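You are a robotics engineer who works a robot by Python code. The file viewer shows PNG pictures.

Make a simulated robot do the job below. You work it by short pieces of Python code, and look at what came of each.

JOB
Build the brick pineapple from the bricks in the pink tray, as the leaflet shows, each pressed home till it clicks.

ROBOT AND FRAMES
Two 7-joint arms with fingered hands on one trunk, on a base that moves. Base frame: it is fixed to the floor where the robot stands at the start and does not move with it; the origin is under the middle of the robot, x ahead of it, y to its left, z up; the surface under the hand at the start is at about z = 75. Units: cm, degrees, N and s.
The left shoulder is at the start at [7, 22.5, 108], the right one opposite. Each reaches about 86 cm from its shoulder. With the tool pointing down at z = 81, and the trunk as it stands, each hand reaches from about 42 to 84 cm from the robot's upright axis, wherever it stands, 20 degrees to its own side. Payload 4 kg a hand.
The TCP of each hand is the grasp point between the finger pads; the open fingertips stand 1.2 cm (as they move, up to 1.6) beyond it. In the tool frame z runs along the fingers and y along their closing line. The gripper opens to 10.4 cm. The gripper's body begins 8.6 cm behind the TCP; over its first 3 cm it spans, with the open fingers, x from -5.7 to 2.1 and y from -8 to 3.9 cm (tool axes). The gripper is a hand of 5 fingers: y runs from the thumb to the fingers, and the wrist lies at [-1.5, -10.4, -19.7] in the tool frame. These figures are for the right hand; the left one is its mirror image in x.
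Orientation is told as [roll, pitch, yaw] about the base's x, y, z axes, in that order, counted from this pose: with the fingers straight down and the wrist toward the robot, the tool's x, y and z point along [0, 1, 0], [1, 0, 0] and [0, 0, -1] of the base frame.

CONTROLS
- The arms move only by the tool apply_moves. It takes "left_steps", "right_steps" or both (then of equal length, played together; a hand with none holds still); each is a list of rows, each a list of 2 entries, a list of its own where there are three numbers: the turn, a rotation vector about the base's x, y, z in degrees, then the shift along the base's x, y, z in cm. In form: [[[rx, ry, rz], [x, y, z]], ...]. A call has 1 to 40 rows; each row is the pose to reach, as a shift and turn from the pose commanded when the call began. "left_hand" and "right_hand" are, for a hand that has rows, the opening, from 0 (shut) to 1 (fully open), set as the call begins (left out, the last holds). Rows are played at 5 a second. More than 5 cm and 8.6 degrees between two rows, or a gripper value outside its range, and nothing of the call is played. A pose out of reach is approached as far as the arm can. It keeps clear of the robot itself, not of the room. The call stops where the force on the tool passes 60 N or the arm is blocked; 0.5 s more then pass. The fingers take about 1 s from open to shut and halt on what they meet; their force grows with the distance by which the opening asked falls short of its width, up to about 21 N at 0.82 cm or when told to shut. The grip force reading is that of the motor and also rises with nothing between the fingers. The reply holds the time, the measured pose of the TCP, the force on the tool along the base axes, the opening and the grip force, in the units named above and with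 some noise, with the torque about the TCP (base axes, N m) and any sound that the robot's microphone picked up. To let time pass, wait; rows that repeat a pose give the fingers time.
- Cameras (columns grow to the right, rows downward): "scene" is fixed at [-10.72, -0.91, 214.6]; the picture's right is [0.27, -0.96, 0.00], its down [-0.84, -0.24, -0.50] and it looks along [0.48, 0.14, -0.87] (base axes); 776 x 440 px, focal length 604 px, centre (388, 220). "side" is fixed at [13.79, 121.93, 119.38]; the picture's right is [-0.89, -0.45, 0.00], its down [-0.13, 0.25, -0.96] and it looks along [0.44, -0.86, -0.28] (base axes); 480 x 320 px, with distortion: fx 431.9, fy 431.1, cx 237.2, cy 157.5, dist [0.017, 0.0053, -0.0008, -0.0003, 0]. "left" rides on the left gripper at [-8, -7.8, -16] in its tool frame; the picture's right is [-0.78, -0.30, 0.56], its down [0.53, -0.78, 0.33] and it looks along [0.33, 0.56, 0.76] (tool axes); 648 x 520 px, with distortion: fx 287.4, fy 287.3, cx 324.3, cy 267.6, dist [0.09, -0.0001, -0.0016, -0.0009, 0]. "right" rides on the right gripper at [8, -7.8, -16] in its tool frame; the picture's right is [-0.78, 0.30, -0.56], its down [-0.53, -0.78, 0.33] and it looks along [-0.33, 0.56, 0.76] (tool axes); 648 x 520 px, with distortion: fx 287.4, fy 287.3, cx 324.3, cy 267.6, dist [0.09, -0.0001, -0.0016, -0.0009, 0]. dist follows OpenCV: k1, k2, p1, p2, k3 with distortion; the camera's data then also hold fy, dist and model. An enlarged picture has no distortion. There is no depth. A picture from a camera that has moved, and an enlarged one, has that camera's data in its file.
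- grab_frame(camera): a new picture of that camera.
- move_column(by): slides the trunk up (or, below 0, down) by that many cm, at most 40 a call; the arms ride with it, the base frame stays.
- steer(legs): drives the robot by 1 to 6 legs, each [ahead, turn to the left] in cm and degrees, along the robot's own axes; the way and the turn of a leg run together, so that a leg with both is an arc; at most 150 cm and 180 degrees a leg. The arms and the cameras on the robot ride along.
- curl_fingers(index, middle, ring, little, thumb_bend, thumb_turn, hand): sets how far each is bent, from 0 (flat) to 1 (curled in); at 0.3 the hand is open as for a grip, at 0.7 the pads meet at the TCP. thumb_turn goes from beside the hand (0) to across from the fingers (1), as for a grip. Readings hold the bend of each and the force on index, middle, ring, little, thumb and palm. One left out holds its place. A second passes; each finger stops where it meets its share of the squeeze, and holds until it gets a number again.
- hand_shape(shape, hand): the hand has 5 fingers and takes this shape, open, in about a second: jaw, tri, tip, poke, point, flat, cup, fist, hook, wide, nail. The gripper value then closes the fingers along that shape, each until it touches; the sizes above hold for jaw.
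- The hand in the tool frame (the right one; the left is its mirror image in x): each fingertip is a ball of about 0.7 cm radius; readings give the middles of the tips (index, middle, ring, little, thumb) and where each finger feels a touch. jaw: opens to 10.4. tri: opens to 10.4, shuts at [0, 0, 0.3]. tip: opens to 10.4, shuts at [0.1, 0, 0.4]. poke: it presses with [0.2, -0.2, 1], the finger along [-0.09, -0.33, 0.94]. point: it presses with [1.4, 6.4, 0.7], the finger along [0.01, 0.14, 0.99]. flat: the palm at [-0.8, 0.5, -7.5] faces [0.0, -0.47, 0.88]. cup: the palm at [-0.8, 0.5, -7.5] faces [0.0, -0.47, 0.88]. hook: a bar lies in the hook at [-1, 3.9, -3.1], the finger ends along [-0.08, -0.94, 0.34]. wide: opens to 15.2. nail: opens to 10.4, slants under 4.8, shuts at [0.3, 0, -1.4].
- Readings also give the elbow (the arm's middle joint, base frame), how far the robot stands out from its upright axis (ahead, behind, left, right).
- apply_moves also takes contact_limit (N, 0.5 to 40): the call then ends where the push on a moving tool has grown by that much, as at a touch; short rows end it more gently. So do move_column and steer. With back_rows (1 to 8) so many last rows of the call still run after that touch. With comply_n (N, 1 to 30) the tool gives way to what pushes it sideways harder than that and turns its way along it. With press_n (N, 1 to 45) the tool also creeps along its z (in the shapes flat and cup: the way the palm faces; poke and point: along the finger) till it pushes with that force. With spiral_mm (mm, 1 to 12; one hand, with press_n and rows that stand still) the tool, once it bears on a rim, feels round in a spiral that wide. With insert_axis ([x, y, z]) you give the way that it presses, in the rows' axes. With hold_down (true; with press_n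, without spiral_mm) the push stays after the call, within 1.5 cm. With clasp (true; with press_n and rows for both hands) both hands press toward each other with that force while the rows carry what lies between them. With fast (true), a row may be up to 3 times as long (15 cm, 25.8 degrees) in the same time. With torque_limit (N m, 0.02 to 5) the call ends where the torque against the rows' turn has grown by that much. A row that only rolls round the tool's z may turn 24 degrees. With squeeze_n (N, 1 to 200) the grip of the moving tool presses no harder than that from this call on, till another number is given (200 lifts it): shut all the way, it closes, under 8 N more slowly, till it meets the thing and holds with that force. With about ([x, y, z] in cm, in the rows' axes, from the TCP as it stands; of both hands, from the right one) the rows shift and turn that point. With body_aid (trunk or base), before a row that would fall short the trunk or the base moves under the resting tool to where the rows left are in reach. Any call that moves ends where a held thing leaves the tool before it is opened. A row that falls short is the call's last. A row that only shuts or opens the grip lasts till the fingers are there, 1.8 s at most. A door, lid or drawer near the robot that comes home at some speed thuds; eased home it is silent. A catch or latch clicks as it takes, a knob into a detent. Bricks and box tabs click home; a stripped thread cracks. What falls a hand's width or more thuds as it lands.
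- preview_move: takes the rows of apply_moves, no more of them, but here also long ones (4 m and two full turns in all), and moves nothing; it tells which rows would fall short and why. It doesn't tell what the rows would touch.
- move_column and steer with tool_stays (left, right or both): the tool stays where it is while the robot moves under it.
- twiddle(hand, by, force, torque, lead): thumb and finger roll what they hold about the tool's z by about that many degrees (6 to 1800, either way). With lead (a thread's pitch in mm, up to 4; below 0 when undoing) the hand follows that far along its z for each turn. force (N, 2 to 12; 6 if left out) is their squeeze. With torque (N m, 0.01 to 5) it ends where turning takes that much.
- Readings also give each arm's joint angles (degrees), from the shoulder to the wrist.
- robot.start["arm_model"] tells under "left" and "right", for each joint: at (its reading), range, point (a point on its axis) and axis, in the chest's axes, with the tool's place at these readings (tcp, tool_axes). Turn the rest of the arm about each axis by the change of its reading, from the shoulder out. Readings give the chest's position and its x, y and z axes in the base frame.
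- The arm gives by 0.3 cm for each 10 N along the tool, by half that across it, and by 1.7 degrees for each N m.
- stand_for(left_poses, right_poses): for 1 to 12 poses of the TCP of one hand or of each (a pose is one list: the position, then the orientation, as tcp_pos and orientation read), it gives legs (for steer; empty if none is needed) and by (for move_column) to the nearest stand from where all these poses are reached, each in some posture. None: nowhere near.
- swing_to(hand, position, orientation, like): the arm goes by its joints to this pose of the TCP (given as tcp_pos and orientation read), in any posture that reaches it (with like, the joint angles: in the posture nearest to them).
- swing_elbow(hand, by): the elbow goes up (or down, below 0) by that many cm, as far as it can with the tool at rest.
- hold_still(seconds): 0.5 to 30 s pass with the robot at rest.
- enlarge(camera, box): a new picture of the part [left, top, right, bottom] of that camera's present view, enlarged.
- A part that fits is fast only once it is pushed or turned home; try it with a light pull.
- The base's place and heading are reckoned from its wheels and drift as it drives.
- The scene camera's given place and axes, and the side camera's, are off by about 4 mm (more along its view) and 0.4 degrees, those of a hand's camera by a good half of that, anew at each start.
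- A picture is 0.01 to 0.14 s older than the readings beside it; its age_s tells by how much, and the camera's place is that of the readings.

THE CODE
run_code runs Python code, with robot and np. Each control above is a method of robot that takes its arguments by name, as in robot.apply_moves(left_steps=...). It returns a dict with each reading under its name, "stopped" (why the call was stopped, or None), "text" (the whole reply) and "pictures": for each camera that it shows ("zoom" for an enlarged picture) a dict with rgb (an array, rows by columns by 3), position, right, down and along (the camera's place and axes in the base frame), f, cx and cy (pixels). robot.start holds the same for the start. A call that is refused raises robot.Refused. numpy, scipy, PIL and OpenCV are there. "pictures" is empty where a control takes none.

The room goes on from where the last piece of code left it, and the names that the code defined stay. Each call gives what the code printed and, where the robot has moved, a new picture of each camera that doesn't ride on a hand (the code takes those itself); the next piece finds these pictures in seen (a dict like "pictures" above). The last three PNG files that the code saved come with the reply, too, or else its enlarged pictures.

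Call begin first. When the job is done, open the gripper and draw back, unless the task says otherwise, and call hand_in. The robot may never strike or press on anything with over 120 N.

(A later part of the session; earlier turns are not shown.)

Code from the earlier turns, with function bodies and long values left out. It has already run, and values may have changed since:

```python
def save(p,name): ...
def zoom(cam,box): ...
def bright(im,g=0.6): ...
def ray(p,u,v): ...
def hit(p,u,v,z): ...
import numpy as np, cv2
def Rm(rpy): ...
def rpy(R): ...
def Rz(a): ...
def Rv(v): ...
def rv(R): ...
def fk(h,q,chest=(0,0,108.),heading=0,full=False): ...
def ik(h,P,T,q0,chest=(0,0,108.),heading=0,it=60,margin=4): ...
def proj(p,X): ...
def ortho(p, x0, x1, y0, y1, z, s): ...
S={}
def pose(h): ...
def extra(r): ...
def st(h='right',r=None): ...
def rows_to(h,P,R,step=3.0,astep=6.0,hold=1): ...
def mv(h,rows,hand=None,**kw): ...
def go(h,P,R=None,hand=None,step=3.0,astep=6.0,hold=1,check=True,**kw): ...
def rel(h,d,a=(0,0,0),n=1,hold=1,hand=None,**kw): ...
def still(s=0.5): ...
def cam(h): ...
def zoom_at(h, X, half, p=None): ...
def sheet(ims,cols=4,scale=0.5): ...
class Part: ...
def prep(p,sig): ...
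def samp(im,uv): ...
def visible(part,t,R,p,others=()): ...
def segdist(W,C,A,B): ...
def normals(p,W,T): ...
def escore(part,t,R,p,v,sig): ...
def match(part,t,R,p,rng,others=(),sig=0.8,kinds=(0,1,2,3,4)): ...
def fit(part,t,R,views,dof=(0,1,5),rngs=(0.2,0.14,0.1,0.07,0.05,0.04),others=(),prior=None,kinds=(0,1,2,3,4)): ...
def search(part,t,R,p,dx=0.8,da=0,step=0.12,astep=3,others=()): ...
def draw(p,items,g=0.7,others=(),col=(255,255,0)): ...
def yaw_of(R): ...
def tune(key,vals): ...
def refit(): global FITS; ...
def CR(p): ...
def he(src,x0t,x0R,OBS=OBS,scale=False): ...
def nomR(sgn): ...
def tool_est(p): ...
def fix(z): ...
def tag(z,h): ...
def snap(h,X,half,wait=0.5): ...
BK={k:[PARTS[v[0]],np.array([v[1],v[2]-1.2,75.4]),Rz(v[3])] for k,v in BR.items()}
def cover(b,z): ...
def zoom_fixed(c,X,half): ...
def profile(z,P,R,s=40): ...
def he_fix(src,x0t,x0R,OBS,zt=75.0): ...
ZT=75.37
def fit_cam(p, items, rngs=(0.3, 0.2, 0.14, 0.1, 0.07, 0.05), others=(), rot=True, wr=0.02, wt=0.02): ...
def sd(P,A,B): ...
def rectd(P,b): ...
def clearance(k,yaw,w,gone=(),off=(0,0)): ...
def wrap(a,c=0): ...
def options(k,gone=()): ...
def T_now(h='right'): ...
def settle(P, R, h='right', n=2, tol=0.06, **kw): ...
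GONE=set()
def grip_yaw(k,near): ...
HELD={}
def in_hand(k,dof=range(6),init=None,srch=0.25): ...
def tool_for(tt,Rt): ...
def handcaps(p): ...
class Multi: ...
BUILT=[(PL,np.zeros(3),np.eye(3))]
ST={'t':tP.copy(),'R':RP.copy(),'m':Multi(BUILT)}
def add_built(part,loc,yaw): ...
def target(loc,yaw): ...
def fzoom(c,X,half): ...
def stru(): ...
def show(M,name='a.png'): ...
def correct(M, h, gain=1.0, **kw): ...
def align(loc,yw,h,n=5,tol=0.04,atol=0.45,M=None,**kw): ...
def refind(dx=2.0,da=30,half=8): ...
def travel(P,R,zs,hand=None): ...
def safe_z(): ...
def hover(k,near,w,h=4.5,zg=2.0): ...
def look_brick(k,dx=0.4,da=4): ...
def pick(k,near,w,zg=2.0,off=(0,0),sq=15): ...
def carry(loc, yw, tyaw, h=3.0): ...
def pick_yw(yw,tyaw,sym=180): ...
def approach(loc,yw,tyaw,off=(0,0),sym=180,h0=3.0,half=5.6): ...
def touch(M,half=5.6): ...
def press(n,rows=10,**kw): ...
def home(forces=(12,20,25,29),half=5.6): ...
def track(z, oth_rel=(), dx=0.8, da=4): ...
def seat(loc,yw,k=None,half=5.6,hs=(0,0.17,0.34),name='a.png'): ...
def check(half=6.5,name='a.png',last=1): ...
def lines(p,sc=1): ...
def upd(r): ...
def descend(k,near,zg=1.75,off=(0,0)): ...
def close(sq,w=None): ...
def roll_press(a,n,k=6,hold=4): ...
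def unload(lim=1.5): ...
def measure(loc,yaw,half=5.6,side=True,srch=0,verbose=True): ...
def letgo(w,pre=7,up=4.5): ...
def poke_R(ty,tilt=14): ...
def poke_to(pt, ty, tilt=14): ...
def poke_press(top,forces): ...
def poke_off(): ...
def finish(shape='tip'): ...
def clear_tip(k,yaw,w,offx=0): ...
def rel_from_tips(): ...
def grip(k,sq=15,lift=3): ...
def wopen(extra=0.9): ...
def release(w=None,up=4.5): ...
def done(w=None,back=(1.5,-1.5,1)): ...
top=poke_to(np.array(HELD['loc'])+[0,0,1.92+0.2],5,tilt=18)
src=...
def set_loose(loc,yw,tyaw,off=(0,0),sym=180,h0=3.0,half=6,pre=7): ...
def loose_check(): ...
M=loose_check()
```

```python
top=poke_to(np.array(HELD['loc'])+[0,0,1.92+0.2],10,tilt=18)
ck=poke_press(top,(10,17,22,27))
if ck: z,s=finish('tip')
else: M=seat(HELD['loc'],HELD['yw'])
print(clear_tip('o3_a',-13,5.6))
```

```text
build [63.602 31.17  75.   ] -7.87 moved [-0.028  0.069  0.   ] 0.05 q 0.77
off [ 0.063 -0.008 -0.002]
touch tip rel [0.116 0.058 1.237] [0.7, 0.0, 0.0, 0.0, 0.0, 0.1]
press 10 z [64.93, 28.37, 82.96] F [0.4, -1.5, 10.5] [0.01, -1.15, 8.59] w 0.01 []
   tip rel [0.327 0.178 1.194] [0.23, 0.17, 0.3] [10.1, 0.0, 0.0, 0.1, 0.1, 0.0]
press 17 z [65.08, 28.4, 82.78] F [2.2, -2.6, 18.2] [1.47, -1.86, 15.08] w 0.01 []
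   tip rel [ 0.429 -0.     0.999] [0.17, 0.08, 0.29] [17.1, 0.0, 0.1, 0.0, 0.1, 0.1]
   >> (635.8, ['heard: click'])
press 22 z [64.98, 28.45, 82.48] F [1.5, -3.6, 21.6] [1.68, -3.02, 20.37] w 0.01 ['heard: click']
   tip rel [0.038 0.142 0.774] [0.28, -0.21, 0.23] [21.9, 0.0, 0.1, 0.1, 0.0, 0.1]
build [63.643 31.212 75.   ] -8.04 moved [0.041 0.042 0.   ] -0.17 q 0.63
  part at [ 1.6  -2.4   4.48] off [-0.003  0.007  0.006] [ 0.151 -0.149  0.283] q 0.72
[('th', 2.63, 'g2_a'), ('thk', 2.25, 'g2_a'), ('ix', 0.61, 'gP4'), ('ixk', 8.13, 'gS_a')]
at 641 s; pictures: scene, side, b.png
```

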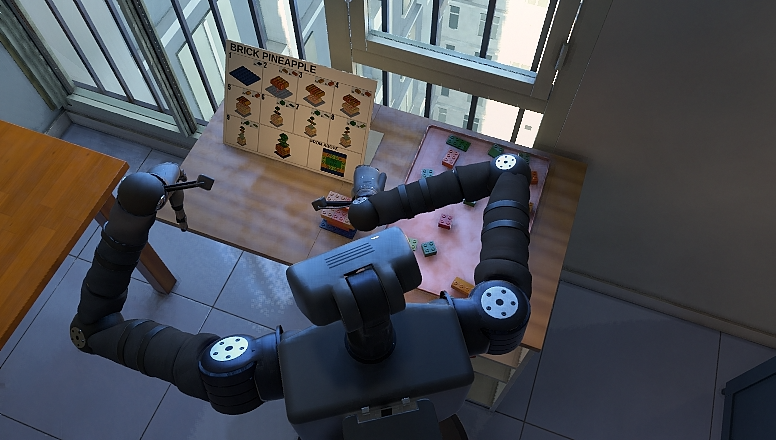

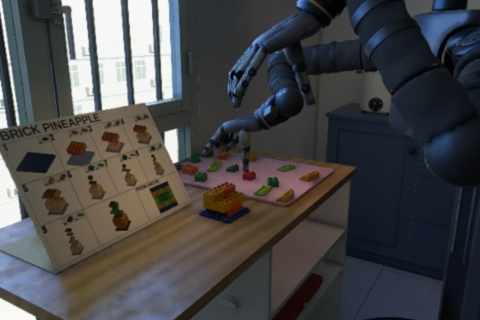

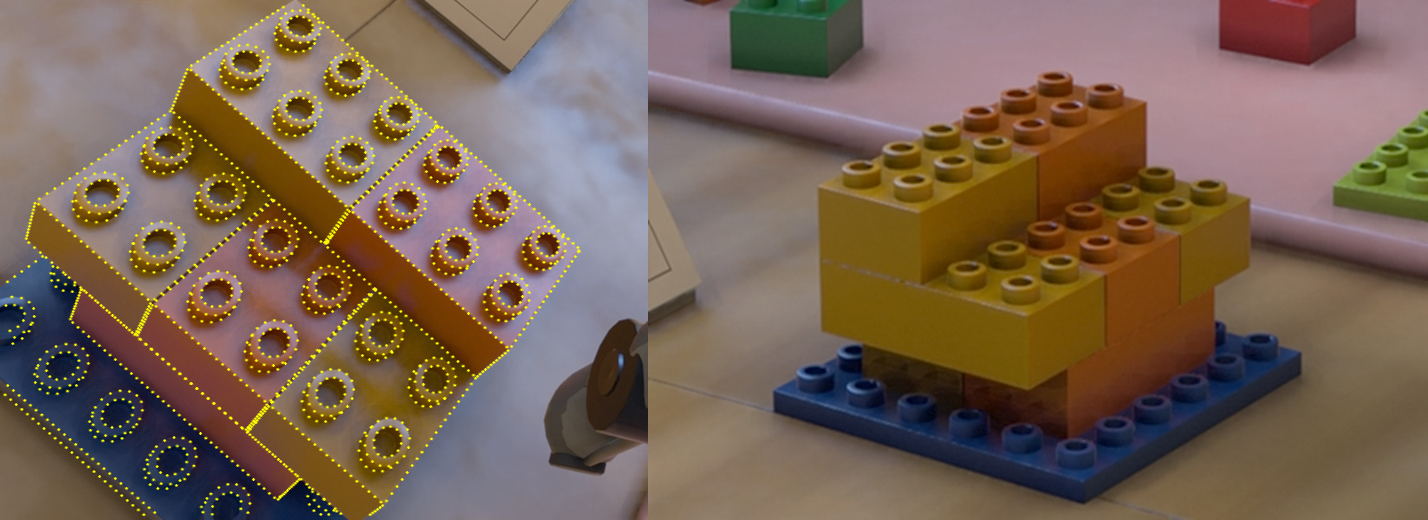

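```python
travel([72,14,90],0,90); upd(robot.move_column(by=-6,tool_stays='right')); print(S['chest position'])
pick('o3_a',-13,5.6,zg=1.72,sq=10)
```

```text
[13.87, 7.23, 109.06]
q [85.0, 45.5, -95.6, 79.8, 50.8, -73.3, 83.7] elbow [62.74, -18.11, 107.13]
o3_a seen [89.099  7.532 75.37 ] -13.14 q 0.96 moved [0.012 0.012 0.   ]
  to go [0.015 0.104 0.136] brick z 75.39 q 0.95 tool [-0.045 -0.077 -0.119]
  to go [0.026 0.001 0.043] brick z 75.41 q 0.93 tool [-0.047 -0.052 -0.077]
expected [0.009 0.024 1.677]
  w 4.19 gf 9.7 [8.9, 0.0, 0.0, 0.0, 8.9, 0.0] [[-0.04, 2.74, 0.4], [-0.87, -0.2, -5.82], [0.03, -2.84, 0.32]] [0.04, 0.03, 0.13]
  w 4.19 gf 10.2 [8.9, 0.0, 0.1, 0.0, 8.9, 0.1] [[-0.04, 2.74, 0.4], [-0.9, -0.36, -5.9], [0.03, -2.84, 0.32]] [0.06, 0.1, 0.01]
r pos [89.21, 7.47, 80.19] ori [0.0, 0.0, -13.2] F [-0.5, -0.7, 0.3] w 4.21 ff [8.9, 0.1, 0.1, 0.0, 8.9, 0.0] stop: None []
in hand [ 0.023 -0.042  1.629] world tilt/yaw [ -0.188   0.608 -13.218] q 0.92
at 658 s; pictures: scene, side, a.png
```

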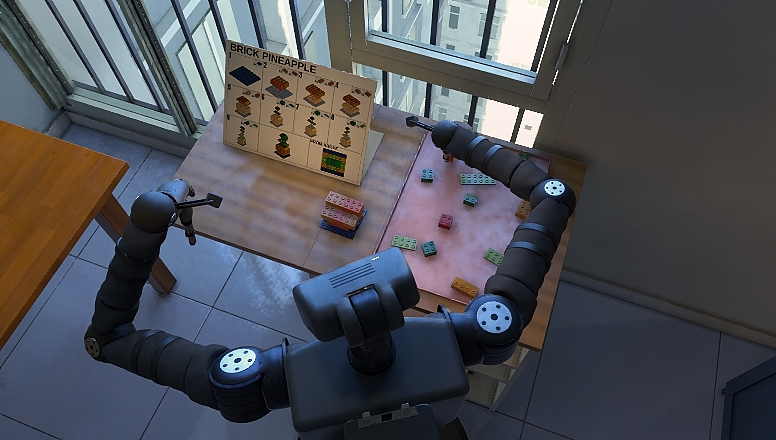

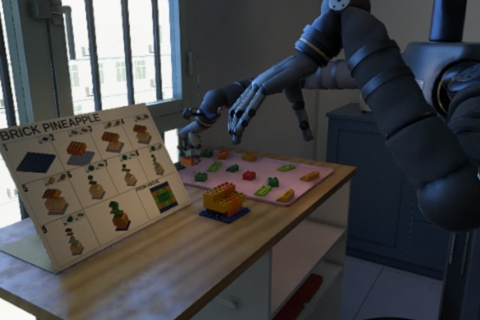

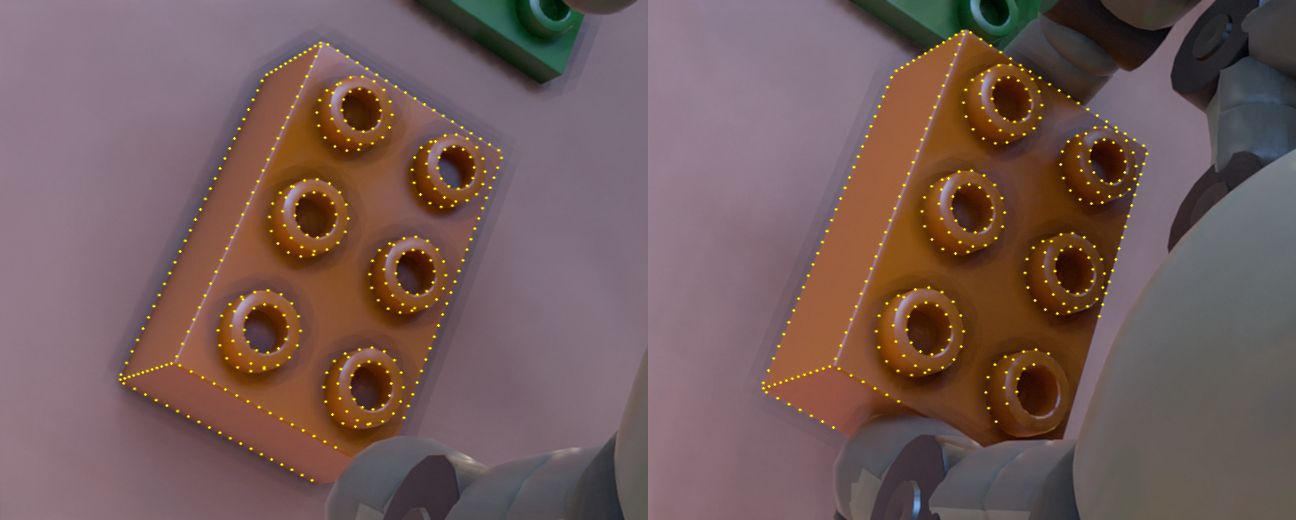

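```python
travel([72,12,88],40,86)
M=set_loose((-1.6,2.4,4.48),90,82,off=(-0.25,0))
letgo(wopen()); M=loose_check()
```

```text
tool [62.177 33.865 84.11 ] [ 0.166 -0.698 81.968]
q [87.7, 28.1, -95.4, 96.0, 76.2, -47.3, 18.4] [63.24, -8.0, 106.79]
err [0.083 0.108 2.937] rot [ 0.12 -0.07  0.22] | cam1 [0.09 0.13 2.91] | q 0.93 0.77 build q 0.84 0.55 moved [-0.01 -0.04 -0.12] rel [ 0.03 -0.07  1.59]
err [0.058 0.    2.711] rot [ 0.17 -0.08 -0.25] | cam1 [0.06 0.01 2.69] | q 0.92 0.77 build q 0.84 0.54 moved [-0.03 -0.01  0.06] rel [ 0.02 -0.06  1.6 ]
err [-0.159 -0.051  0.775] rot [ 0.04  0.02 -0.26] | cam1 [-0.16 -0.05  0.78] | q 0.92 0.77 build q 0.84 0.54 moved [ 0.05 -0.03 -0.07] rel [ 0.02 -0.06  1.61]
err [-0.043  0.004  0.658] rot [ 0.03 -0.02  0.27] | cam1 [-0.05  0.01  0.65] | q 0.93 0.79 build q 0.84 0.54 moved [-0.15  0.03  0.04] rel [ 0.02 -0.07  1.6 ]
err [-0.037  0.002  0.663] rot [0.04 0.04 0.26] | cam1 [-0.04  0.    0.66] | q 0.92 0.78 build q 0.84 0.54 moved [-0.01  0.    0.01] rel [ 0.03 -0.07  1.6 ]
stopped []
err [0.006 0.002 0.343] rot [-0.01 -0.14 -0.17] | cam1 [0.01 0.01 0.33] | q 0.92 0.77 build q 0.84 0.53 moved [0.08 0.02 0.19] rel [ 0.01 -0.07  1.58]
[0.45, -0.35, 1.29]
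press 7 z [62.42, 33.85, 81.35] F [0.0, -1.5, 7.1] [0.18, -0.93, 4.99] w 4.22 []
r pos [62.47, 33.73, 81.07] ori [0.2, -0.8, 82.1] F [0.0, -0.2, -0.8] w 5.78 ff [0.1, 0.0, 0.0, 0.0, 0.0, 0.0] stop: None ["right joints allow a turn about the tool's z of: [180.0, -120.0]"]
build [63.497 31.164 75.   ] -7.77 moved [-0.075 -0.026  0.   ] 0.16 q 0.64
seat: off [ 0.007 -0.008  0.315] rot [ 0.235 -0.202 -0.145] q 0.82
at 681 s; pictures: scene, side, a.png, b.png
```

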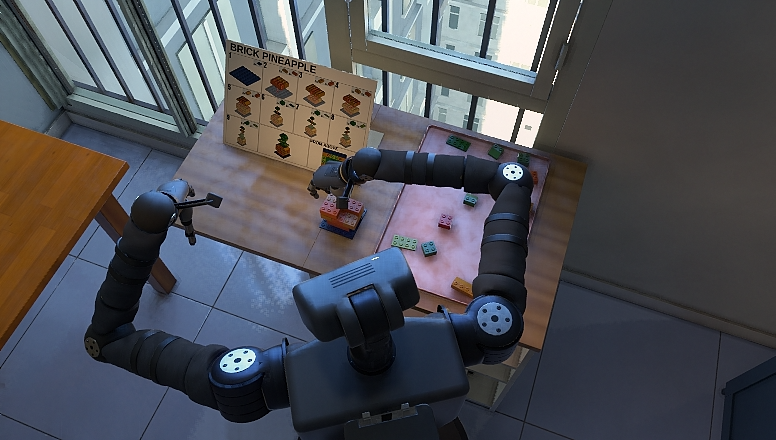

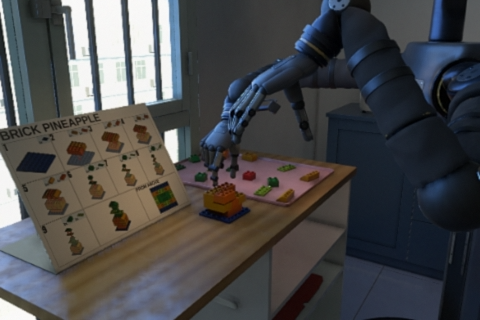

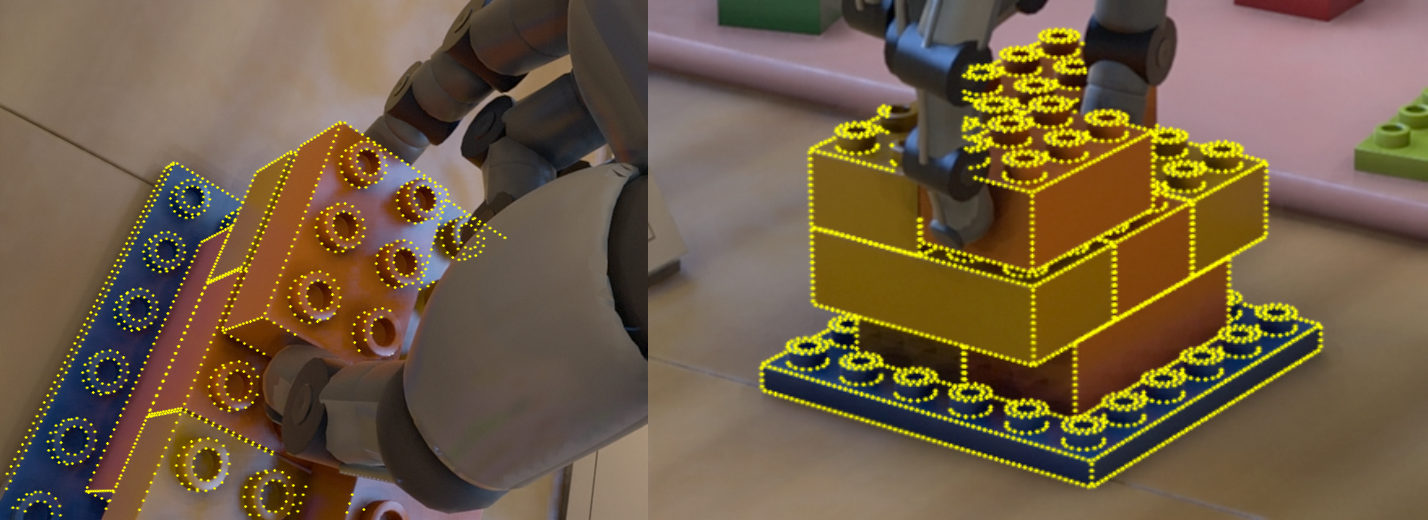

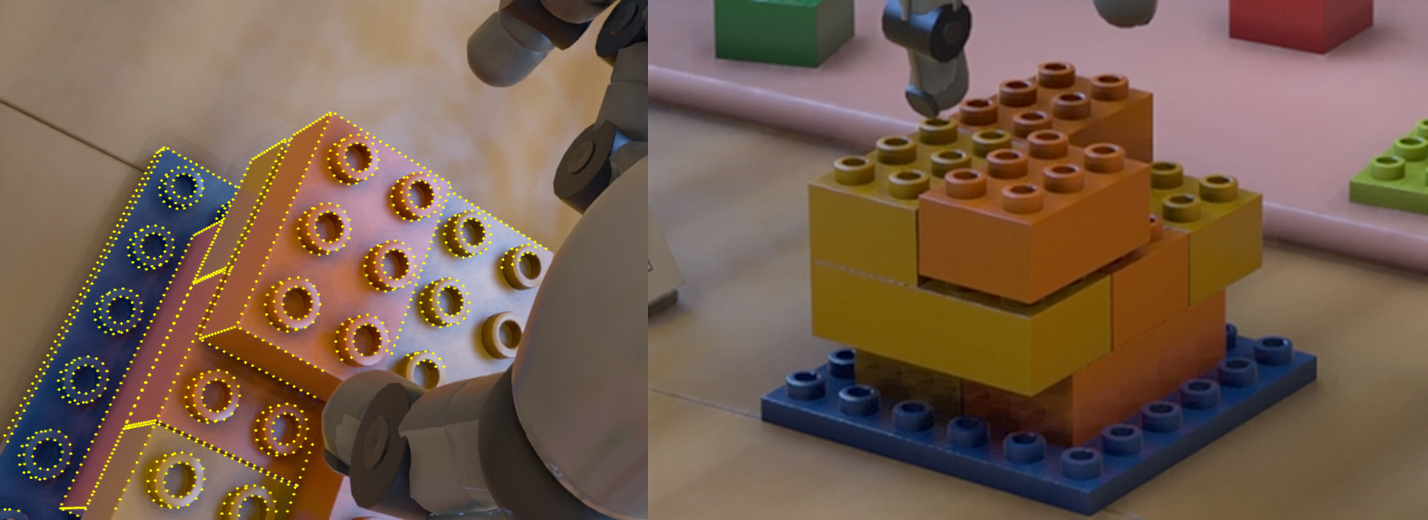

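```python
upd(robot.move_column(by=5)); 
top=poke_to(np.array(HELD['loc'])+[0,0,1.92+0.2],15,tilt=18)
ck=poke_press(top,(10,17,22,27))
if ck: z,s=finish('tip')
else: M=seat(HELD['loc'],HELD['yw'])
print(clear_tip('y3_a',-14,5.6))
```

```text
build [63.582 31.145 75.   ] -7.8 moved [ 0.085 -0.019  0.   ] -0.04 q 0.64
off [-0.013 -0.024  0.029]
touch tip rel [0.099 0.119 1.306] [1.4, 0.1, 0.1, 0.0, 0.1, 0.1]
press 10 z [62.33, 33.57, 83.05] F [0.5, 0.1, 9.3] [-0.99, -0.29, 8.57] w 0.03 []
   tip rel [0.325 0.165 1.269] [0.25, 0.27, 0.3] [8.6, 0.0, 0.0, 0.0, 0.0, 0.1]
   >> (696.4, ['heard: click'])
press 17 z [62.68, 33.5, 82.38] F [4.6, -1.3, 16.7] [3.28, -0.34, 13.69] w 0.03 ['heard: click']
   tip rel [-0.797 -0.231  0.695] [0.42, -1.07, -0.19] [17.2, 0.1, 0.1, 0.1, 0.0, 0.1]
build [63.283 31.213 75.   ] -7.51 moved [-0.299  0.068  0.   ] 0.3 q 0.81
  part at [-1.6   2.4   4.48] off [ 0.01  -0.019  0.004] [-0.491 -0.292 -0.246] q 0.76
[('th', 2.31, 'rim'), ('thk', 9.0, ''), ('ix', 1.3, 'rim'), ('ixk', 4.24, 'o4_a')]
at 705 s; pictures: scene, side, b.png
```

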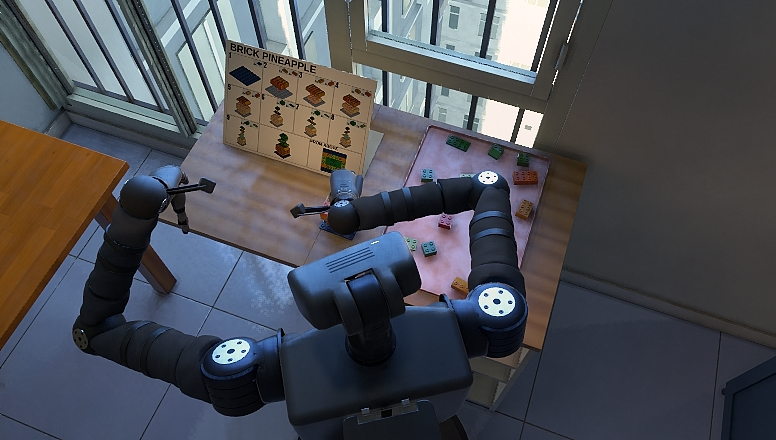

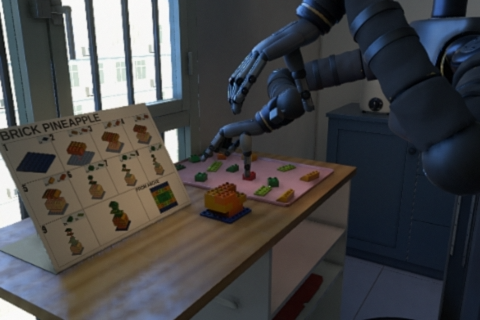

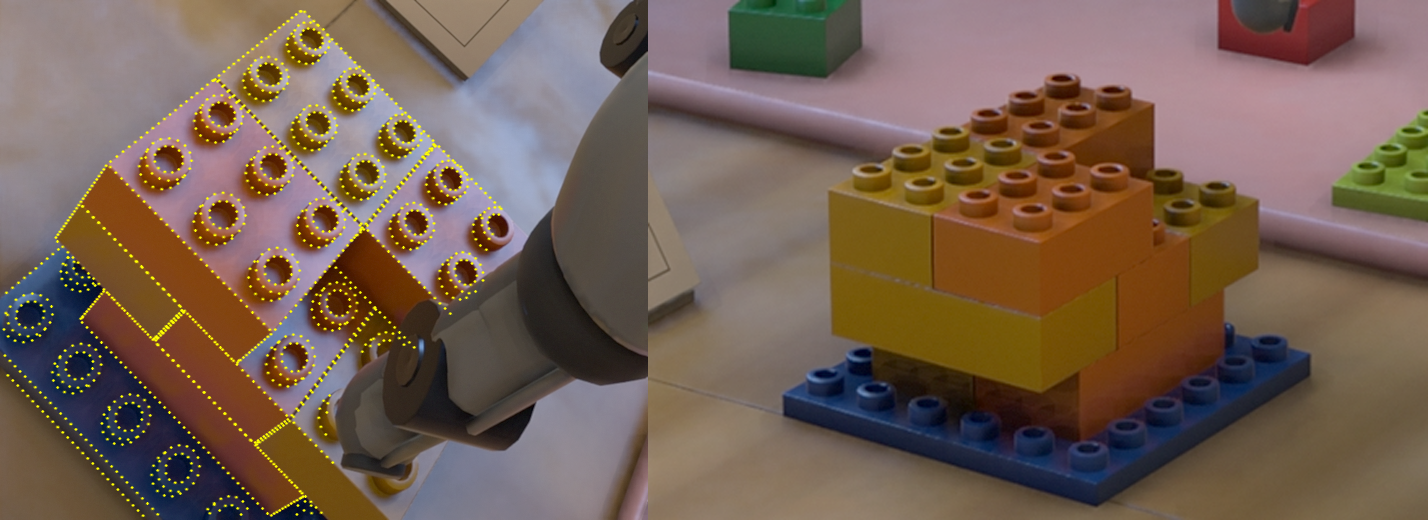

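```python
src='''
def put_down(k,xy,yaw,zs=83):
    part=BK[k][0]; tt=np.array([xy[0],xy[1],ZT]); Rt=Rz(yaw); P,R=tool_for(tt+[0,0,0.6],Rt); print(P,rpy(R))
    travel(P,R,zs); go('right',P,R,step=1.5)
    r=rel('right',[0,0,-0.9],n=9,contact_limit=2); print('touch' if r['stopped'] else 'no touch',S['right_tcp_pos'])
    p,r_=T_now(); th,Rh=HELD['rel']; t=p+r_@th; t[2]=ZT; BK[k][1]=t; BK[k][2]=Rz(yaw_of(r_@Rh)); GONE.discard(k)
    rel('right',[0,0,0],n=1,hold=4,hand=wopen()/10.4); rel('right',[0,0,4.5],n=4)
    return look_brick(k)
def safe_z(P=None):
    hi=max(84,ST['t'][2]+max(b[1][2]+b[0].H for b in BUILT)+5.5)
    p=pose('right')[0]
    if P is not None and p[1]<17 and P[1]<17: return 83
    return hi
def hover(k,near,w,h=4.5,zg=2.0,off=(0,0)):
    t=BK[k][1]; y=grip_yaw(k,near); c=t+Rm([0,0,y])@np.array([off[0],off[1],0])
    travel([c[0],c[1],83],y,safe_z(t),hand=w/10.4); go('right',[c[0],c[1],ZT+zg+h],y)
    print('q',S['right_joint angles'],'elbow',S['right_elbow'])
    return look_brick(k)
def pick(k,near,w,zg=1.7,off=(0,0),sq=10):
    z0=hover(k,near,w,zg=zg,off=off); descend(k,near,zg,off); z,it=grip(k,sq)
    save(np.hstack([draw(z0,[tuple(BK[k])]),draw(z,[it])]),'a.png')
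'''
open('lib26.py','w').write(src); exec(src)
pick('y3_a',-14,5.6,zg=1.68)
z=put_down('y3_a',(72.5,-8),-10); save(draw(z,[tuple(BK['y3_a'])]),'b.png')
```

```text
q [65.3, 85.2, -86.2, 111.6, 40.9, -63.3, 85.1] elbow [49.54, -36.51, 111.61]
y3_a seen [ 77.971 -14.839  75.37 ] -13.81 q 0.96 moved [-0.068  0.024  0.   ]
  to go [0.074 0.132 0.11 ] brick z 75.41 q 0.93 tool [ 0.209 -0.063  0.12 ]
  to go [-0.006  0.004  0.016] brick z 75.46 q 0.94 tool [ 0.173 -0.006  0.1  ]
expected [-0.003 -0.007  1.664]
  w 4.21 gf 10.5 [9.6, 0.0, 0.0, 0.0, 9.6, 0.0] [[0.02, 2.77, 0.44], [-0.89, -0.39, -5.84], [0.04, -3.03, 0.3]] [0.01, 0.21, -0.08]
  w 4.21 gf 10.2 [9.6, 0.0, 0.0, 0.0, 9.6, 0.0] [[0.02, 2.77, 0.44], [-1.0, -0.22, -5.87], [0.04, -3.03, 0.3]] [0.23, 0.15, 0.17]
r pos [78.02, -14.81, 80.05] ori [0.2, 0.0, -13.7] F [-0.3, 0.7, -1.4] w 4.26 ff [9.9, 0.0, 0.0, 0.1, 9.8, 0.1] stop: None []
in hand [ 0.055 -0.045  1.639] world tilt/yaw [  0.42   -0.325 -14.385] q 0.87
[72.545 -8.057 77.609] [-0.204  0.298 -9.314]
touch [72.42, -7.97, 76.92]
y3_a seen [72.49  -7.928 75.37 ] -9.29 q 0.97 moved [ 0.079 -0.059  0.   ]
at 731 s; pictures: scene, side, a.png, b.png
```

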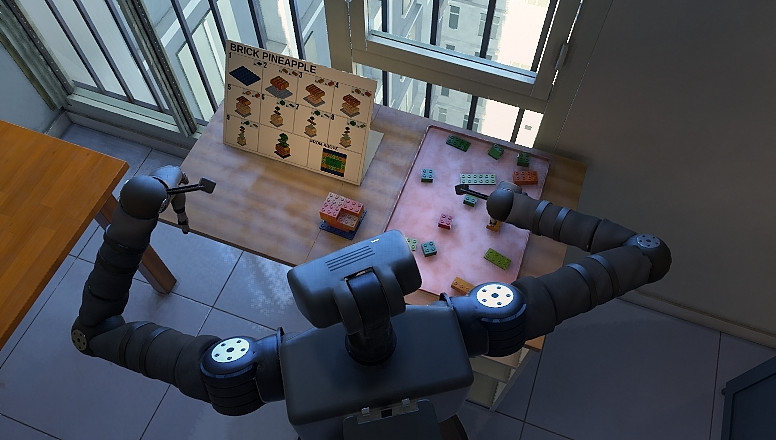

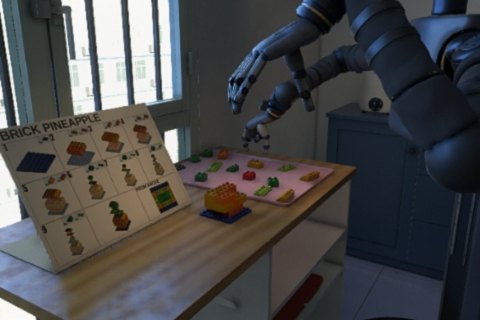

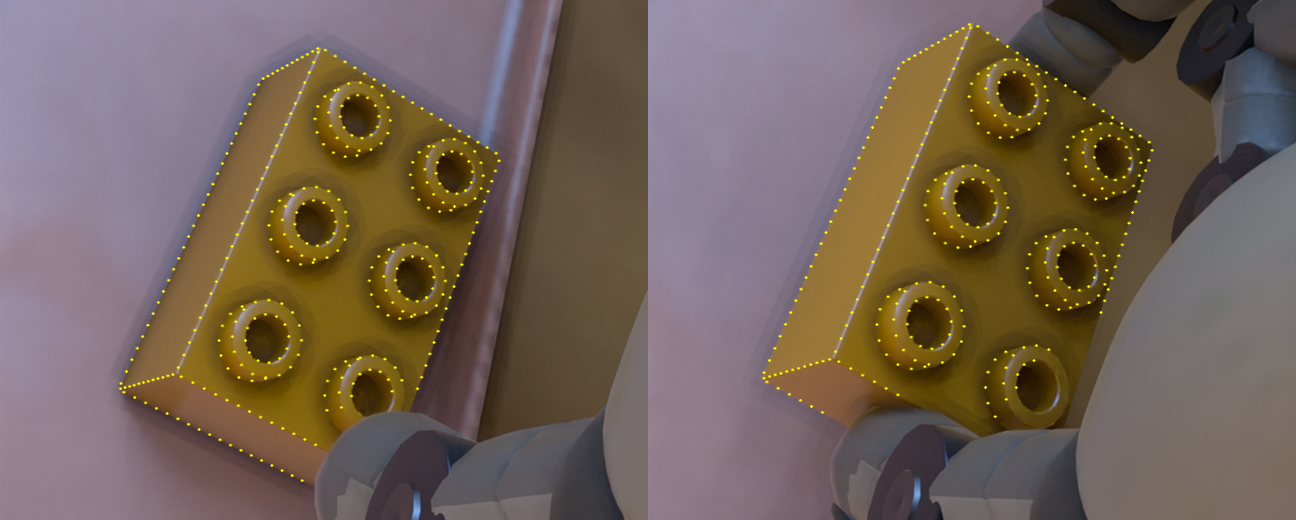

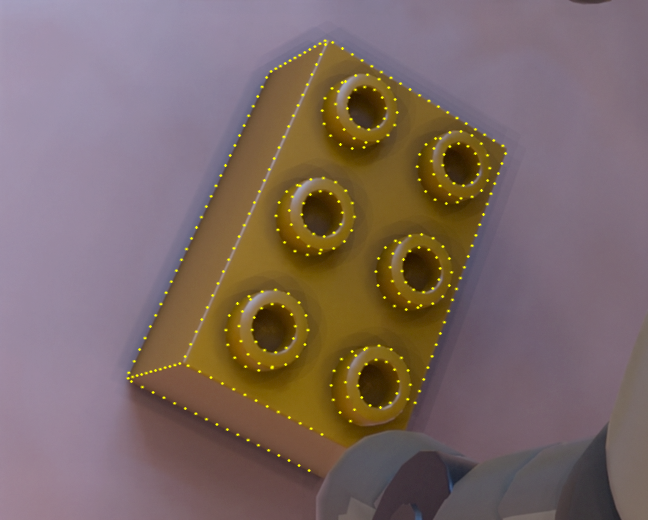

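```python
src='''
def descend2(k,near,offx,hb,lean=0,tipz=0.37):
    # puts the middle between the fingertips offx along the tool's x from the brick's middle, hb over its bottom
    y=grip_yaw(k,near); R0_=Rm([0,0,y]); R=R0_@Rv([0,lean,0]); t=BK[k][1]
    want=lambda t:t+R0_[:,0]*offx+[0,0,hb]-R@np.array([0,0,tipz])
    P=want(t); go('right',P+[0,0,3.5],R); p,r=T_now(); rel('right',P+[0,0,2.0]-p,rv(R@r.T),n=2,hold=2); p,r=T_now()
    rr=rel('right',P-p,rv(R@r.T),n=6,hold=2,contact_limit=3)
    if rr['stopped']: st(); raise RuntimeError('touched on the way down')
    for i in range(4):
        z=snap('right',t+[0,0,1],max(BK[k][0].a+1.0,3.2)); z['caps']=handcaps(z); p,r=z['T']
        tb,Rb,q=fit(BK[k][0],t,BK[k][2],[z],dof=(0,1,2,5),rngs=(0.2,0.14,0.1,0.07,0.05,0.04),prior=np.array([0.01,0.01,0.1,0,0,0.002]))
        if q<0.5: tb=t
        d=want(tb)-p; print('  to go',d,'brick z',round(tb[2],2),'q',round(q,2),'tool',rv(R@r.T))
        if np.linalg.norm(d[:2])<0.07 and abs(d[2])<0.05: break
        rel('right',d*0.8,n=1,hold=2,contact_limit=3)
    HELD['rel']=(r.T@(tb-p),r.T@(Rb if q>=0.5 else BK[k][2]))
'''
open('lib27.py','w').write(src); exec(src)
z0=hover('y3_a',80,4.1,off=(-1.8,0)); descend2('y3_a',80,-1.78,1.2,lean=15)
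z,it=grip('y3_a',sq=7); save(draw(z,[it]),'a.png'); print(S['right_fingertips'],S.get('right_touch'))
```

```text
q [59.2, 83.4, -77.7, 94.9, 117.0, -47.5, -58.3] elbow [50.14, -36.16, 111.38]
y3_a seen [72.427 -7.891 75.37 ] -9.31 q 0.89 moved [-0.063  0.037  0.   ]
  to go [ 0.132  0.088 -0.049] brick z 75.4 q 0.89 tool [-0.068  0.08  -0.12 ]
  to go [-0.019  0.001 -0.03 ] brick z 75.4 q 0.91 tool [-0.121  0.072 -0.108]
expected [ 1.421 -0.002  2.022]
  w 2.47 gf 7.4 [6.4, 0.0, 0.1, 0.0, 6.5, 0.1] [[0.05, 1.98, 0.4], [-0.78, -0.23, -5.85], [-0.05, -2.22, 0.26]] [-0.29, 0.02, 0.47]
  w 2.47 gf 6.7 [6.5, 0.0, 0.0, 0.1, 6.5, 0.0] [[0.05, 1.98, 0.4], [-0.87, -0.28, -5.85], [-0.05, -2.22, 0.26]] [-0.1, -0.02, -0.37]
r pos [74.32, -8.27, 79.87] ori [15.0, -0.1, 80.8] F [0.5, 0.5, -0.8] w 2.46 ff [6.4, 0.0, 0.0, 0.0, 6.4, 0.0] stop: None []
in hand [ 1.359 -0.068  2.072] world tilt/yaw [-0.251 -1.054 -9.769] q 0.92
[[0.05, 1.98, 0.4], [-0.87, -0.28, -5.85], [-2.53, -0.57, -6.55], [-3.71, -0.57, -6.99], [-0.05, -2.22, 0.26]] [[0.03, 1.47, 0.45], None, None, None, [-0.11, -1.73, 0.33]]
at 747 s; pictures: scene, side, a.png
```

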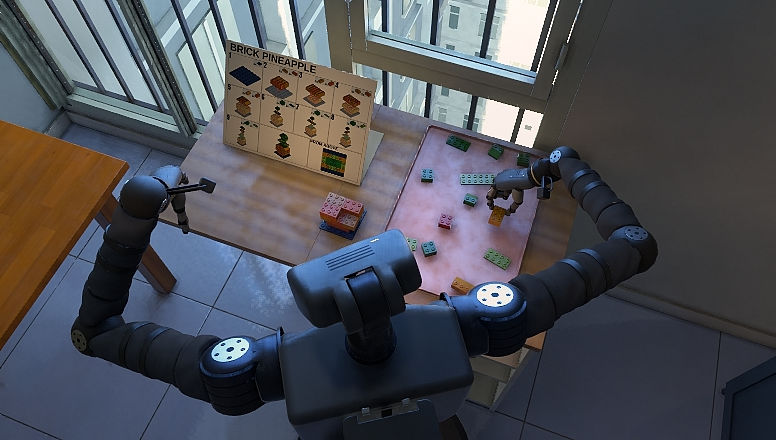

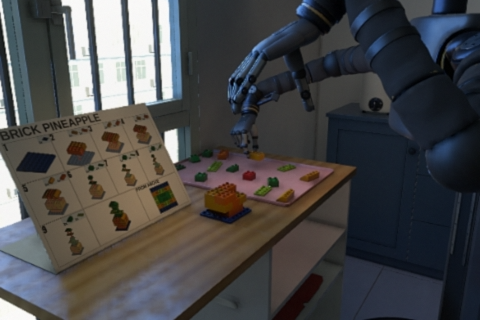

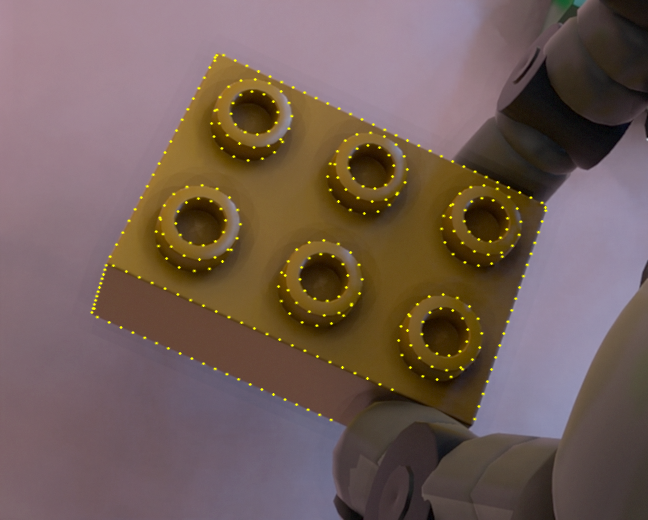

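```python
def carry(loc,yw,tyaw,h=3.0):
    tt,Rt=target(loc,yw); P,R=tool_for(tt+[0,0,h],Rt); print('tool',P,rpy(R))
    assert abs(wrap(rpy(R)[2]-tyaw))<25 and np.abs(rpy(R)[:2]).max()<25
    travel(P,R,max(safe_z(),P[2]+1)); go('right',P,R,step=1.5); print('q',S['right_joint angles'],S['right_elbow'])
FR=np.array([-1.6,-2.4,4.48]); yw=pick_yw(90,-8); HELD['loc'],HELD['yw']=tuple(FR),yw
l1=FR+[-0.35,-2.1,0]
carry(l1,yw,-8,3.0); M=measure(l1,yw,half=6,srch=0.25); M=align(l1,yw,2.7,M=M,tol=0.12,atol=1.0,half=6)
r=correct(M,0.7,contact_limit=3); print(r['stopped'])
l2=FR+[-0.08,-1.7,0]; M=align(l2,yw,0.6,half=6,tol=0.05); show(M)
```

```text
tool [60.592 25.135 84.096] [16.043 -0.413 -6.919]
q [65.5, 28.0, -86.0, 117.9, 27.2, -100.9, 123.0] [60.98, -8.88, 101.34]
err [-0.012  0.18   3.088] rot [ 0.   -0.81  0.1 ] | cam1 [0.02 0.19 3.03] | q 0.94 0.73 build q 0.81 0.57 moved [-0.02 -0.01  0.01] rel [ 1.4  -0.09  1.95]
err [-0.024  0.095  2.787] rot [ 0.27 -0.01  0.14] | cam1 [0.01 0.11 2.73] | q 0.94 0.74 build q 0.79 0.57 moved [-0.01  0.02 -0.04] rel [ 1.4  -0.09  1.95]
None
err [-0.254 -0.402  0.518] rot [-0.35 -0.94  0.54] | cam1 [-0.23 -0.38  0.47] | q 0.91 0.73 build q 0.82 0.57 moved [-0.05 -0.08  0.08] rel [ 1.36 -0.08  1.97]
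err [-0.005 -0.026  0.62 ] rot [-0.14 -0.22  0.56] | cam1 [ 0.01 -0.01  0.58] | q 0.92 0.78 build q 0.81 0.60 moved [ 0.07  0.04 -0.  ] rel [ 1.36 -0.08  1.98]
err [-0.067 -0.049  0.595] rot [-0.14 -0.28  0.07] | cam1 [-0.05 -0.05  0.54] | q 0.92 0.77 build q 0.79 0.59 moved [-0.01 -0.01 -0.05] rel [ 1.36 -0.07  1.98]
err [-0.017  0.025  0.664] rot [ 0.12  0.57 -0.04] | cam1 [-0.    0.04  0.63] | q 0.93 0.75 build q 0.81 0.59 moved [0.   0.06 0.06] rel [ 1.36 -0.08  1.98]
at 761 s; pictures: scene, side, a.png
```

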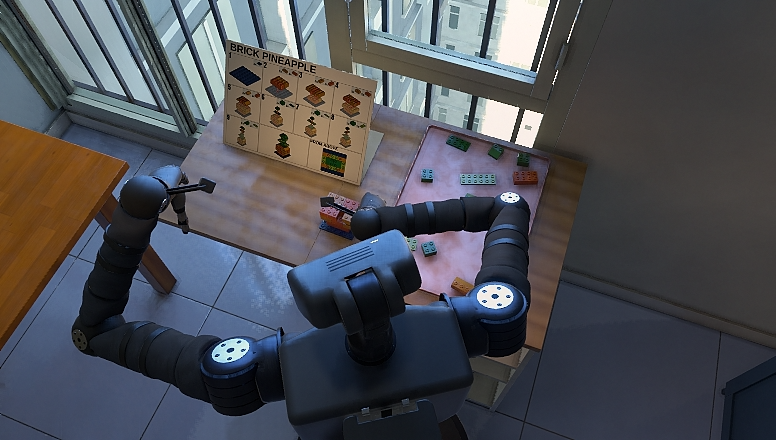

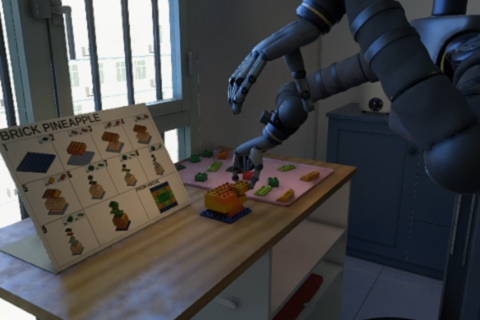

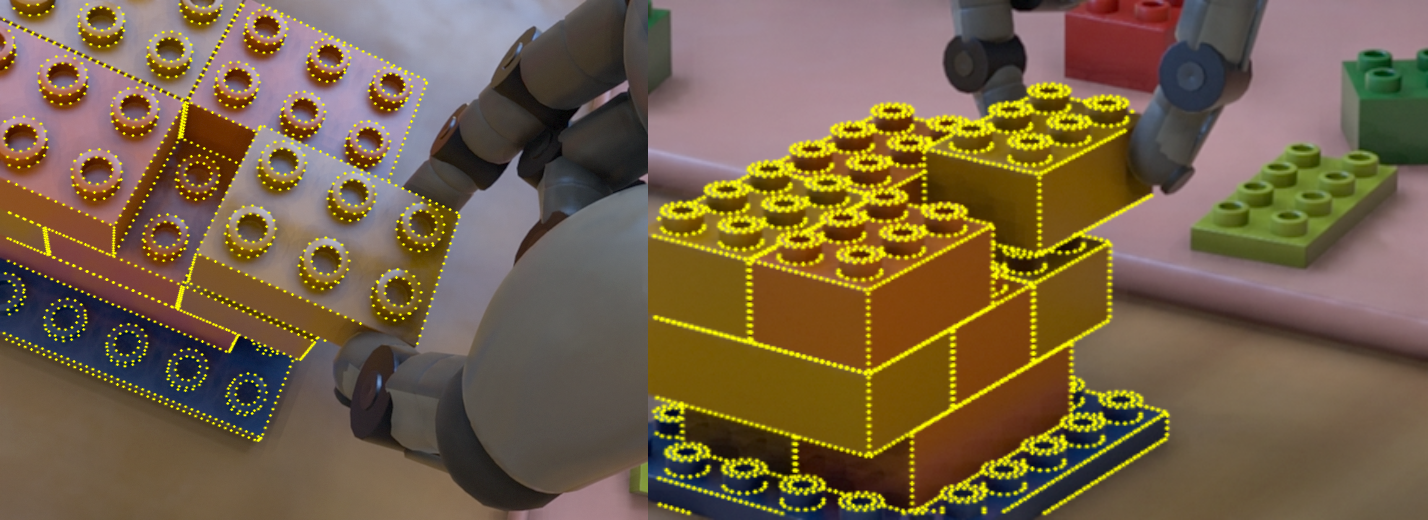

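```python
l3=FR+[-0.03,-1.33,0]; M=align(l3,yw,0.55,half=6,tol=0.05,n=6)
r=rel('right',[0,0,-(M['e'][2]-0.2)],n=8,contact_limit=1.5); print('stopped' if r['stopped'] else 'free')
M=measure(l3,yw,half=6); show(M); print(S['right_mean force'],S['right_finger forces'])
```

```text
err [-0.034 -0.331  0.681] rot [ 0.15  2.47 -1.18] | cam1 [-0.02 -0.31  0.66] | q 0.91 0.73 build q 0.81 0.57 moved [ 0.01 -0.01 -0.03] rel [ 1.37 -0.02  1.98]
err [-0.017 -0.027  0.523] rot [-0.05 -0.69  0.06] | cam1 [-0.   -0.01  0.49] | q 0.93 0.77 build q 0.83 0.57 moved [-0.04  0.04  0.03] rel [ 1.35 -0.05  1.98]
stopped
err [0.026 0.047 0.463] rot [ 4.82 -0.47  0.05] | cam1 [0.04 0.05 0.42] | q 0.90 0.74 build q 0.83 0.57 moved [ 0.06 -0.04  0.02] rel [ 1.5  -0.04  1.85]
[-0.62, 0.14, 1.36] [6.7, 0.0, 0.0, 0.0, 6.8, 0.1]
at 765 s; pictures: scene, side, a.png
```

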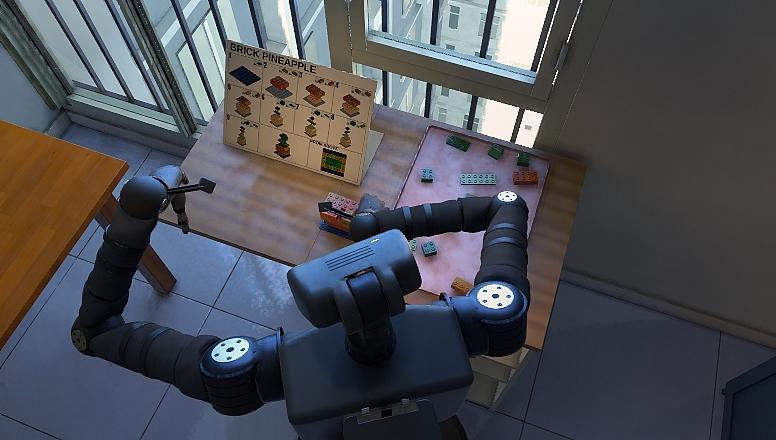

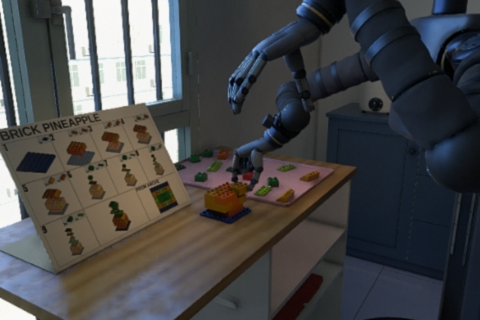

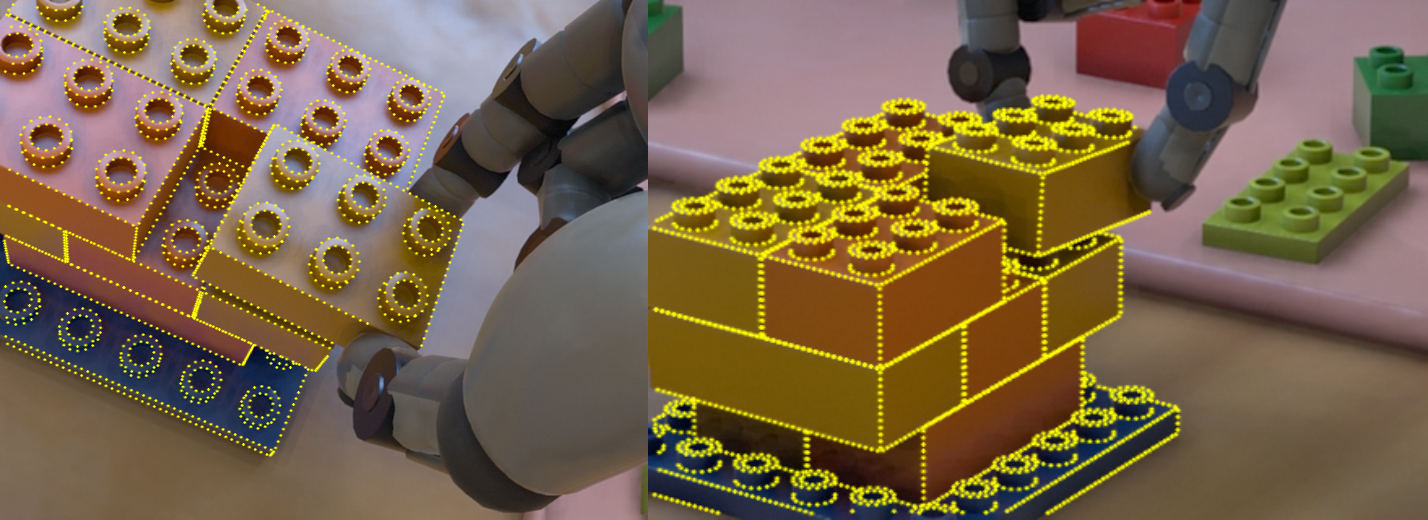

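```python
rel('right',[0,0,0.08],n=1,hold=2)
for w in (2.9,3.4,4.4):
    rel('right',[0,0,0],hand=w/10.4,hold=3); print(S['right_width'],S['right_finger forces'])
d=ST['R']@np.array([0,-2.2,0.3]); rel('right',d,n=4,contact_limit=2)
M=seat(l3,yw,hs=(0.4,))
```

```text
2.75 [0.3, 0.0, 0.0, 0.0, 0.4, 0.1]
3.4 [0.1, 0.0, 0.0, 0.0, 0.0, 0.0]
4.34 [0.0, 0.0, 0.0, 0.1, 0.1, 0.0]
build [63.298 31.218 75.   ] -7.4 moved [ 0.002 -0.003  0.   ] 0.03 q 0.6
seat: off [-0.06   0.074  0.399] rot [ 0.112 -0.615  2.262] q 0.78
at 772 s; pictures: scene, side, a.png
```

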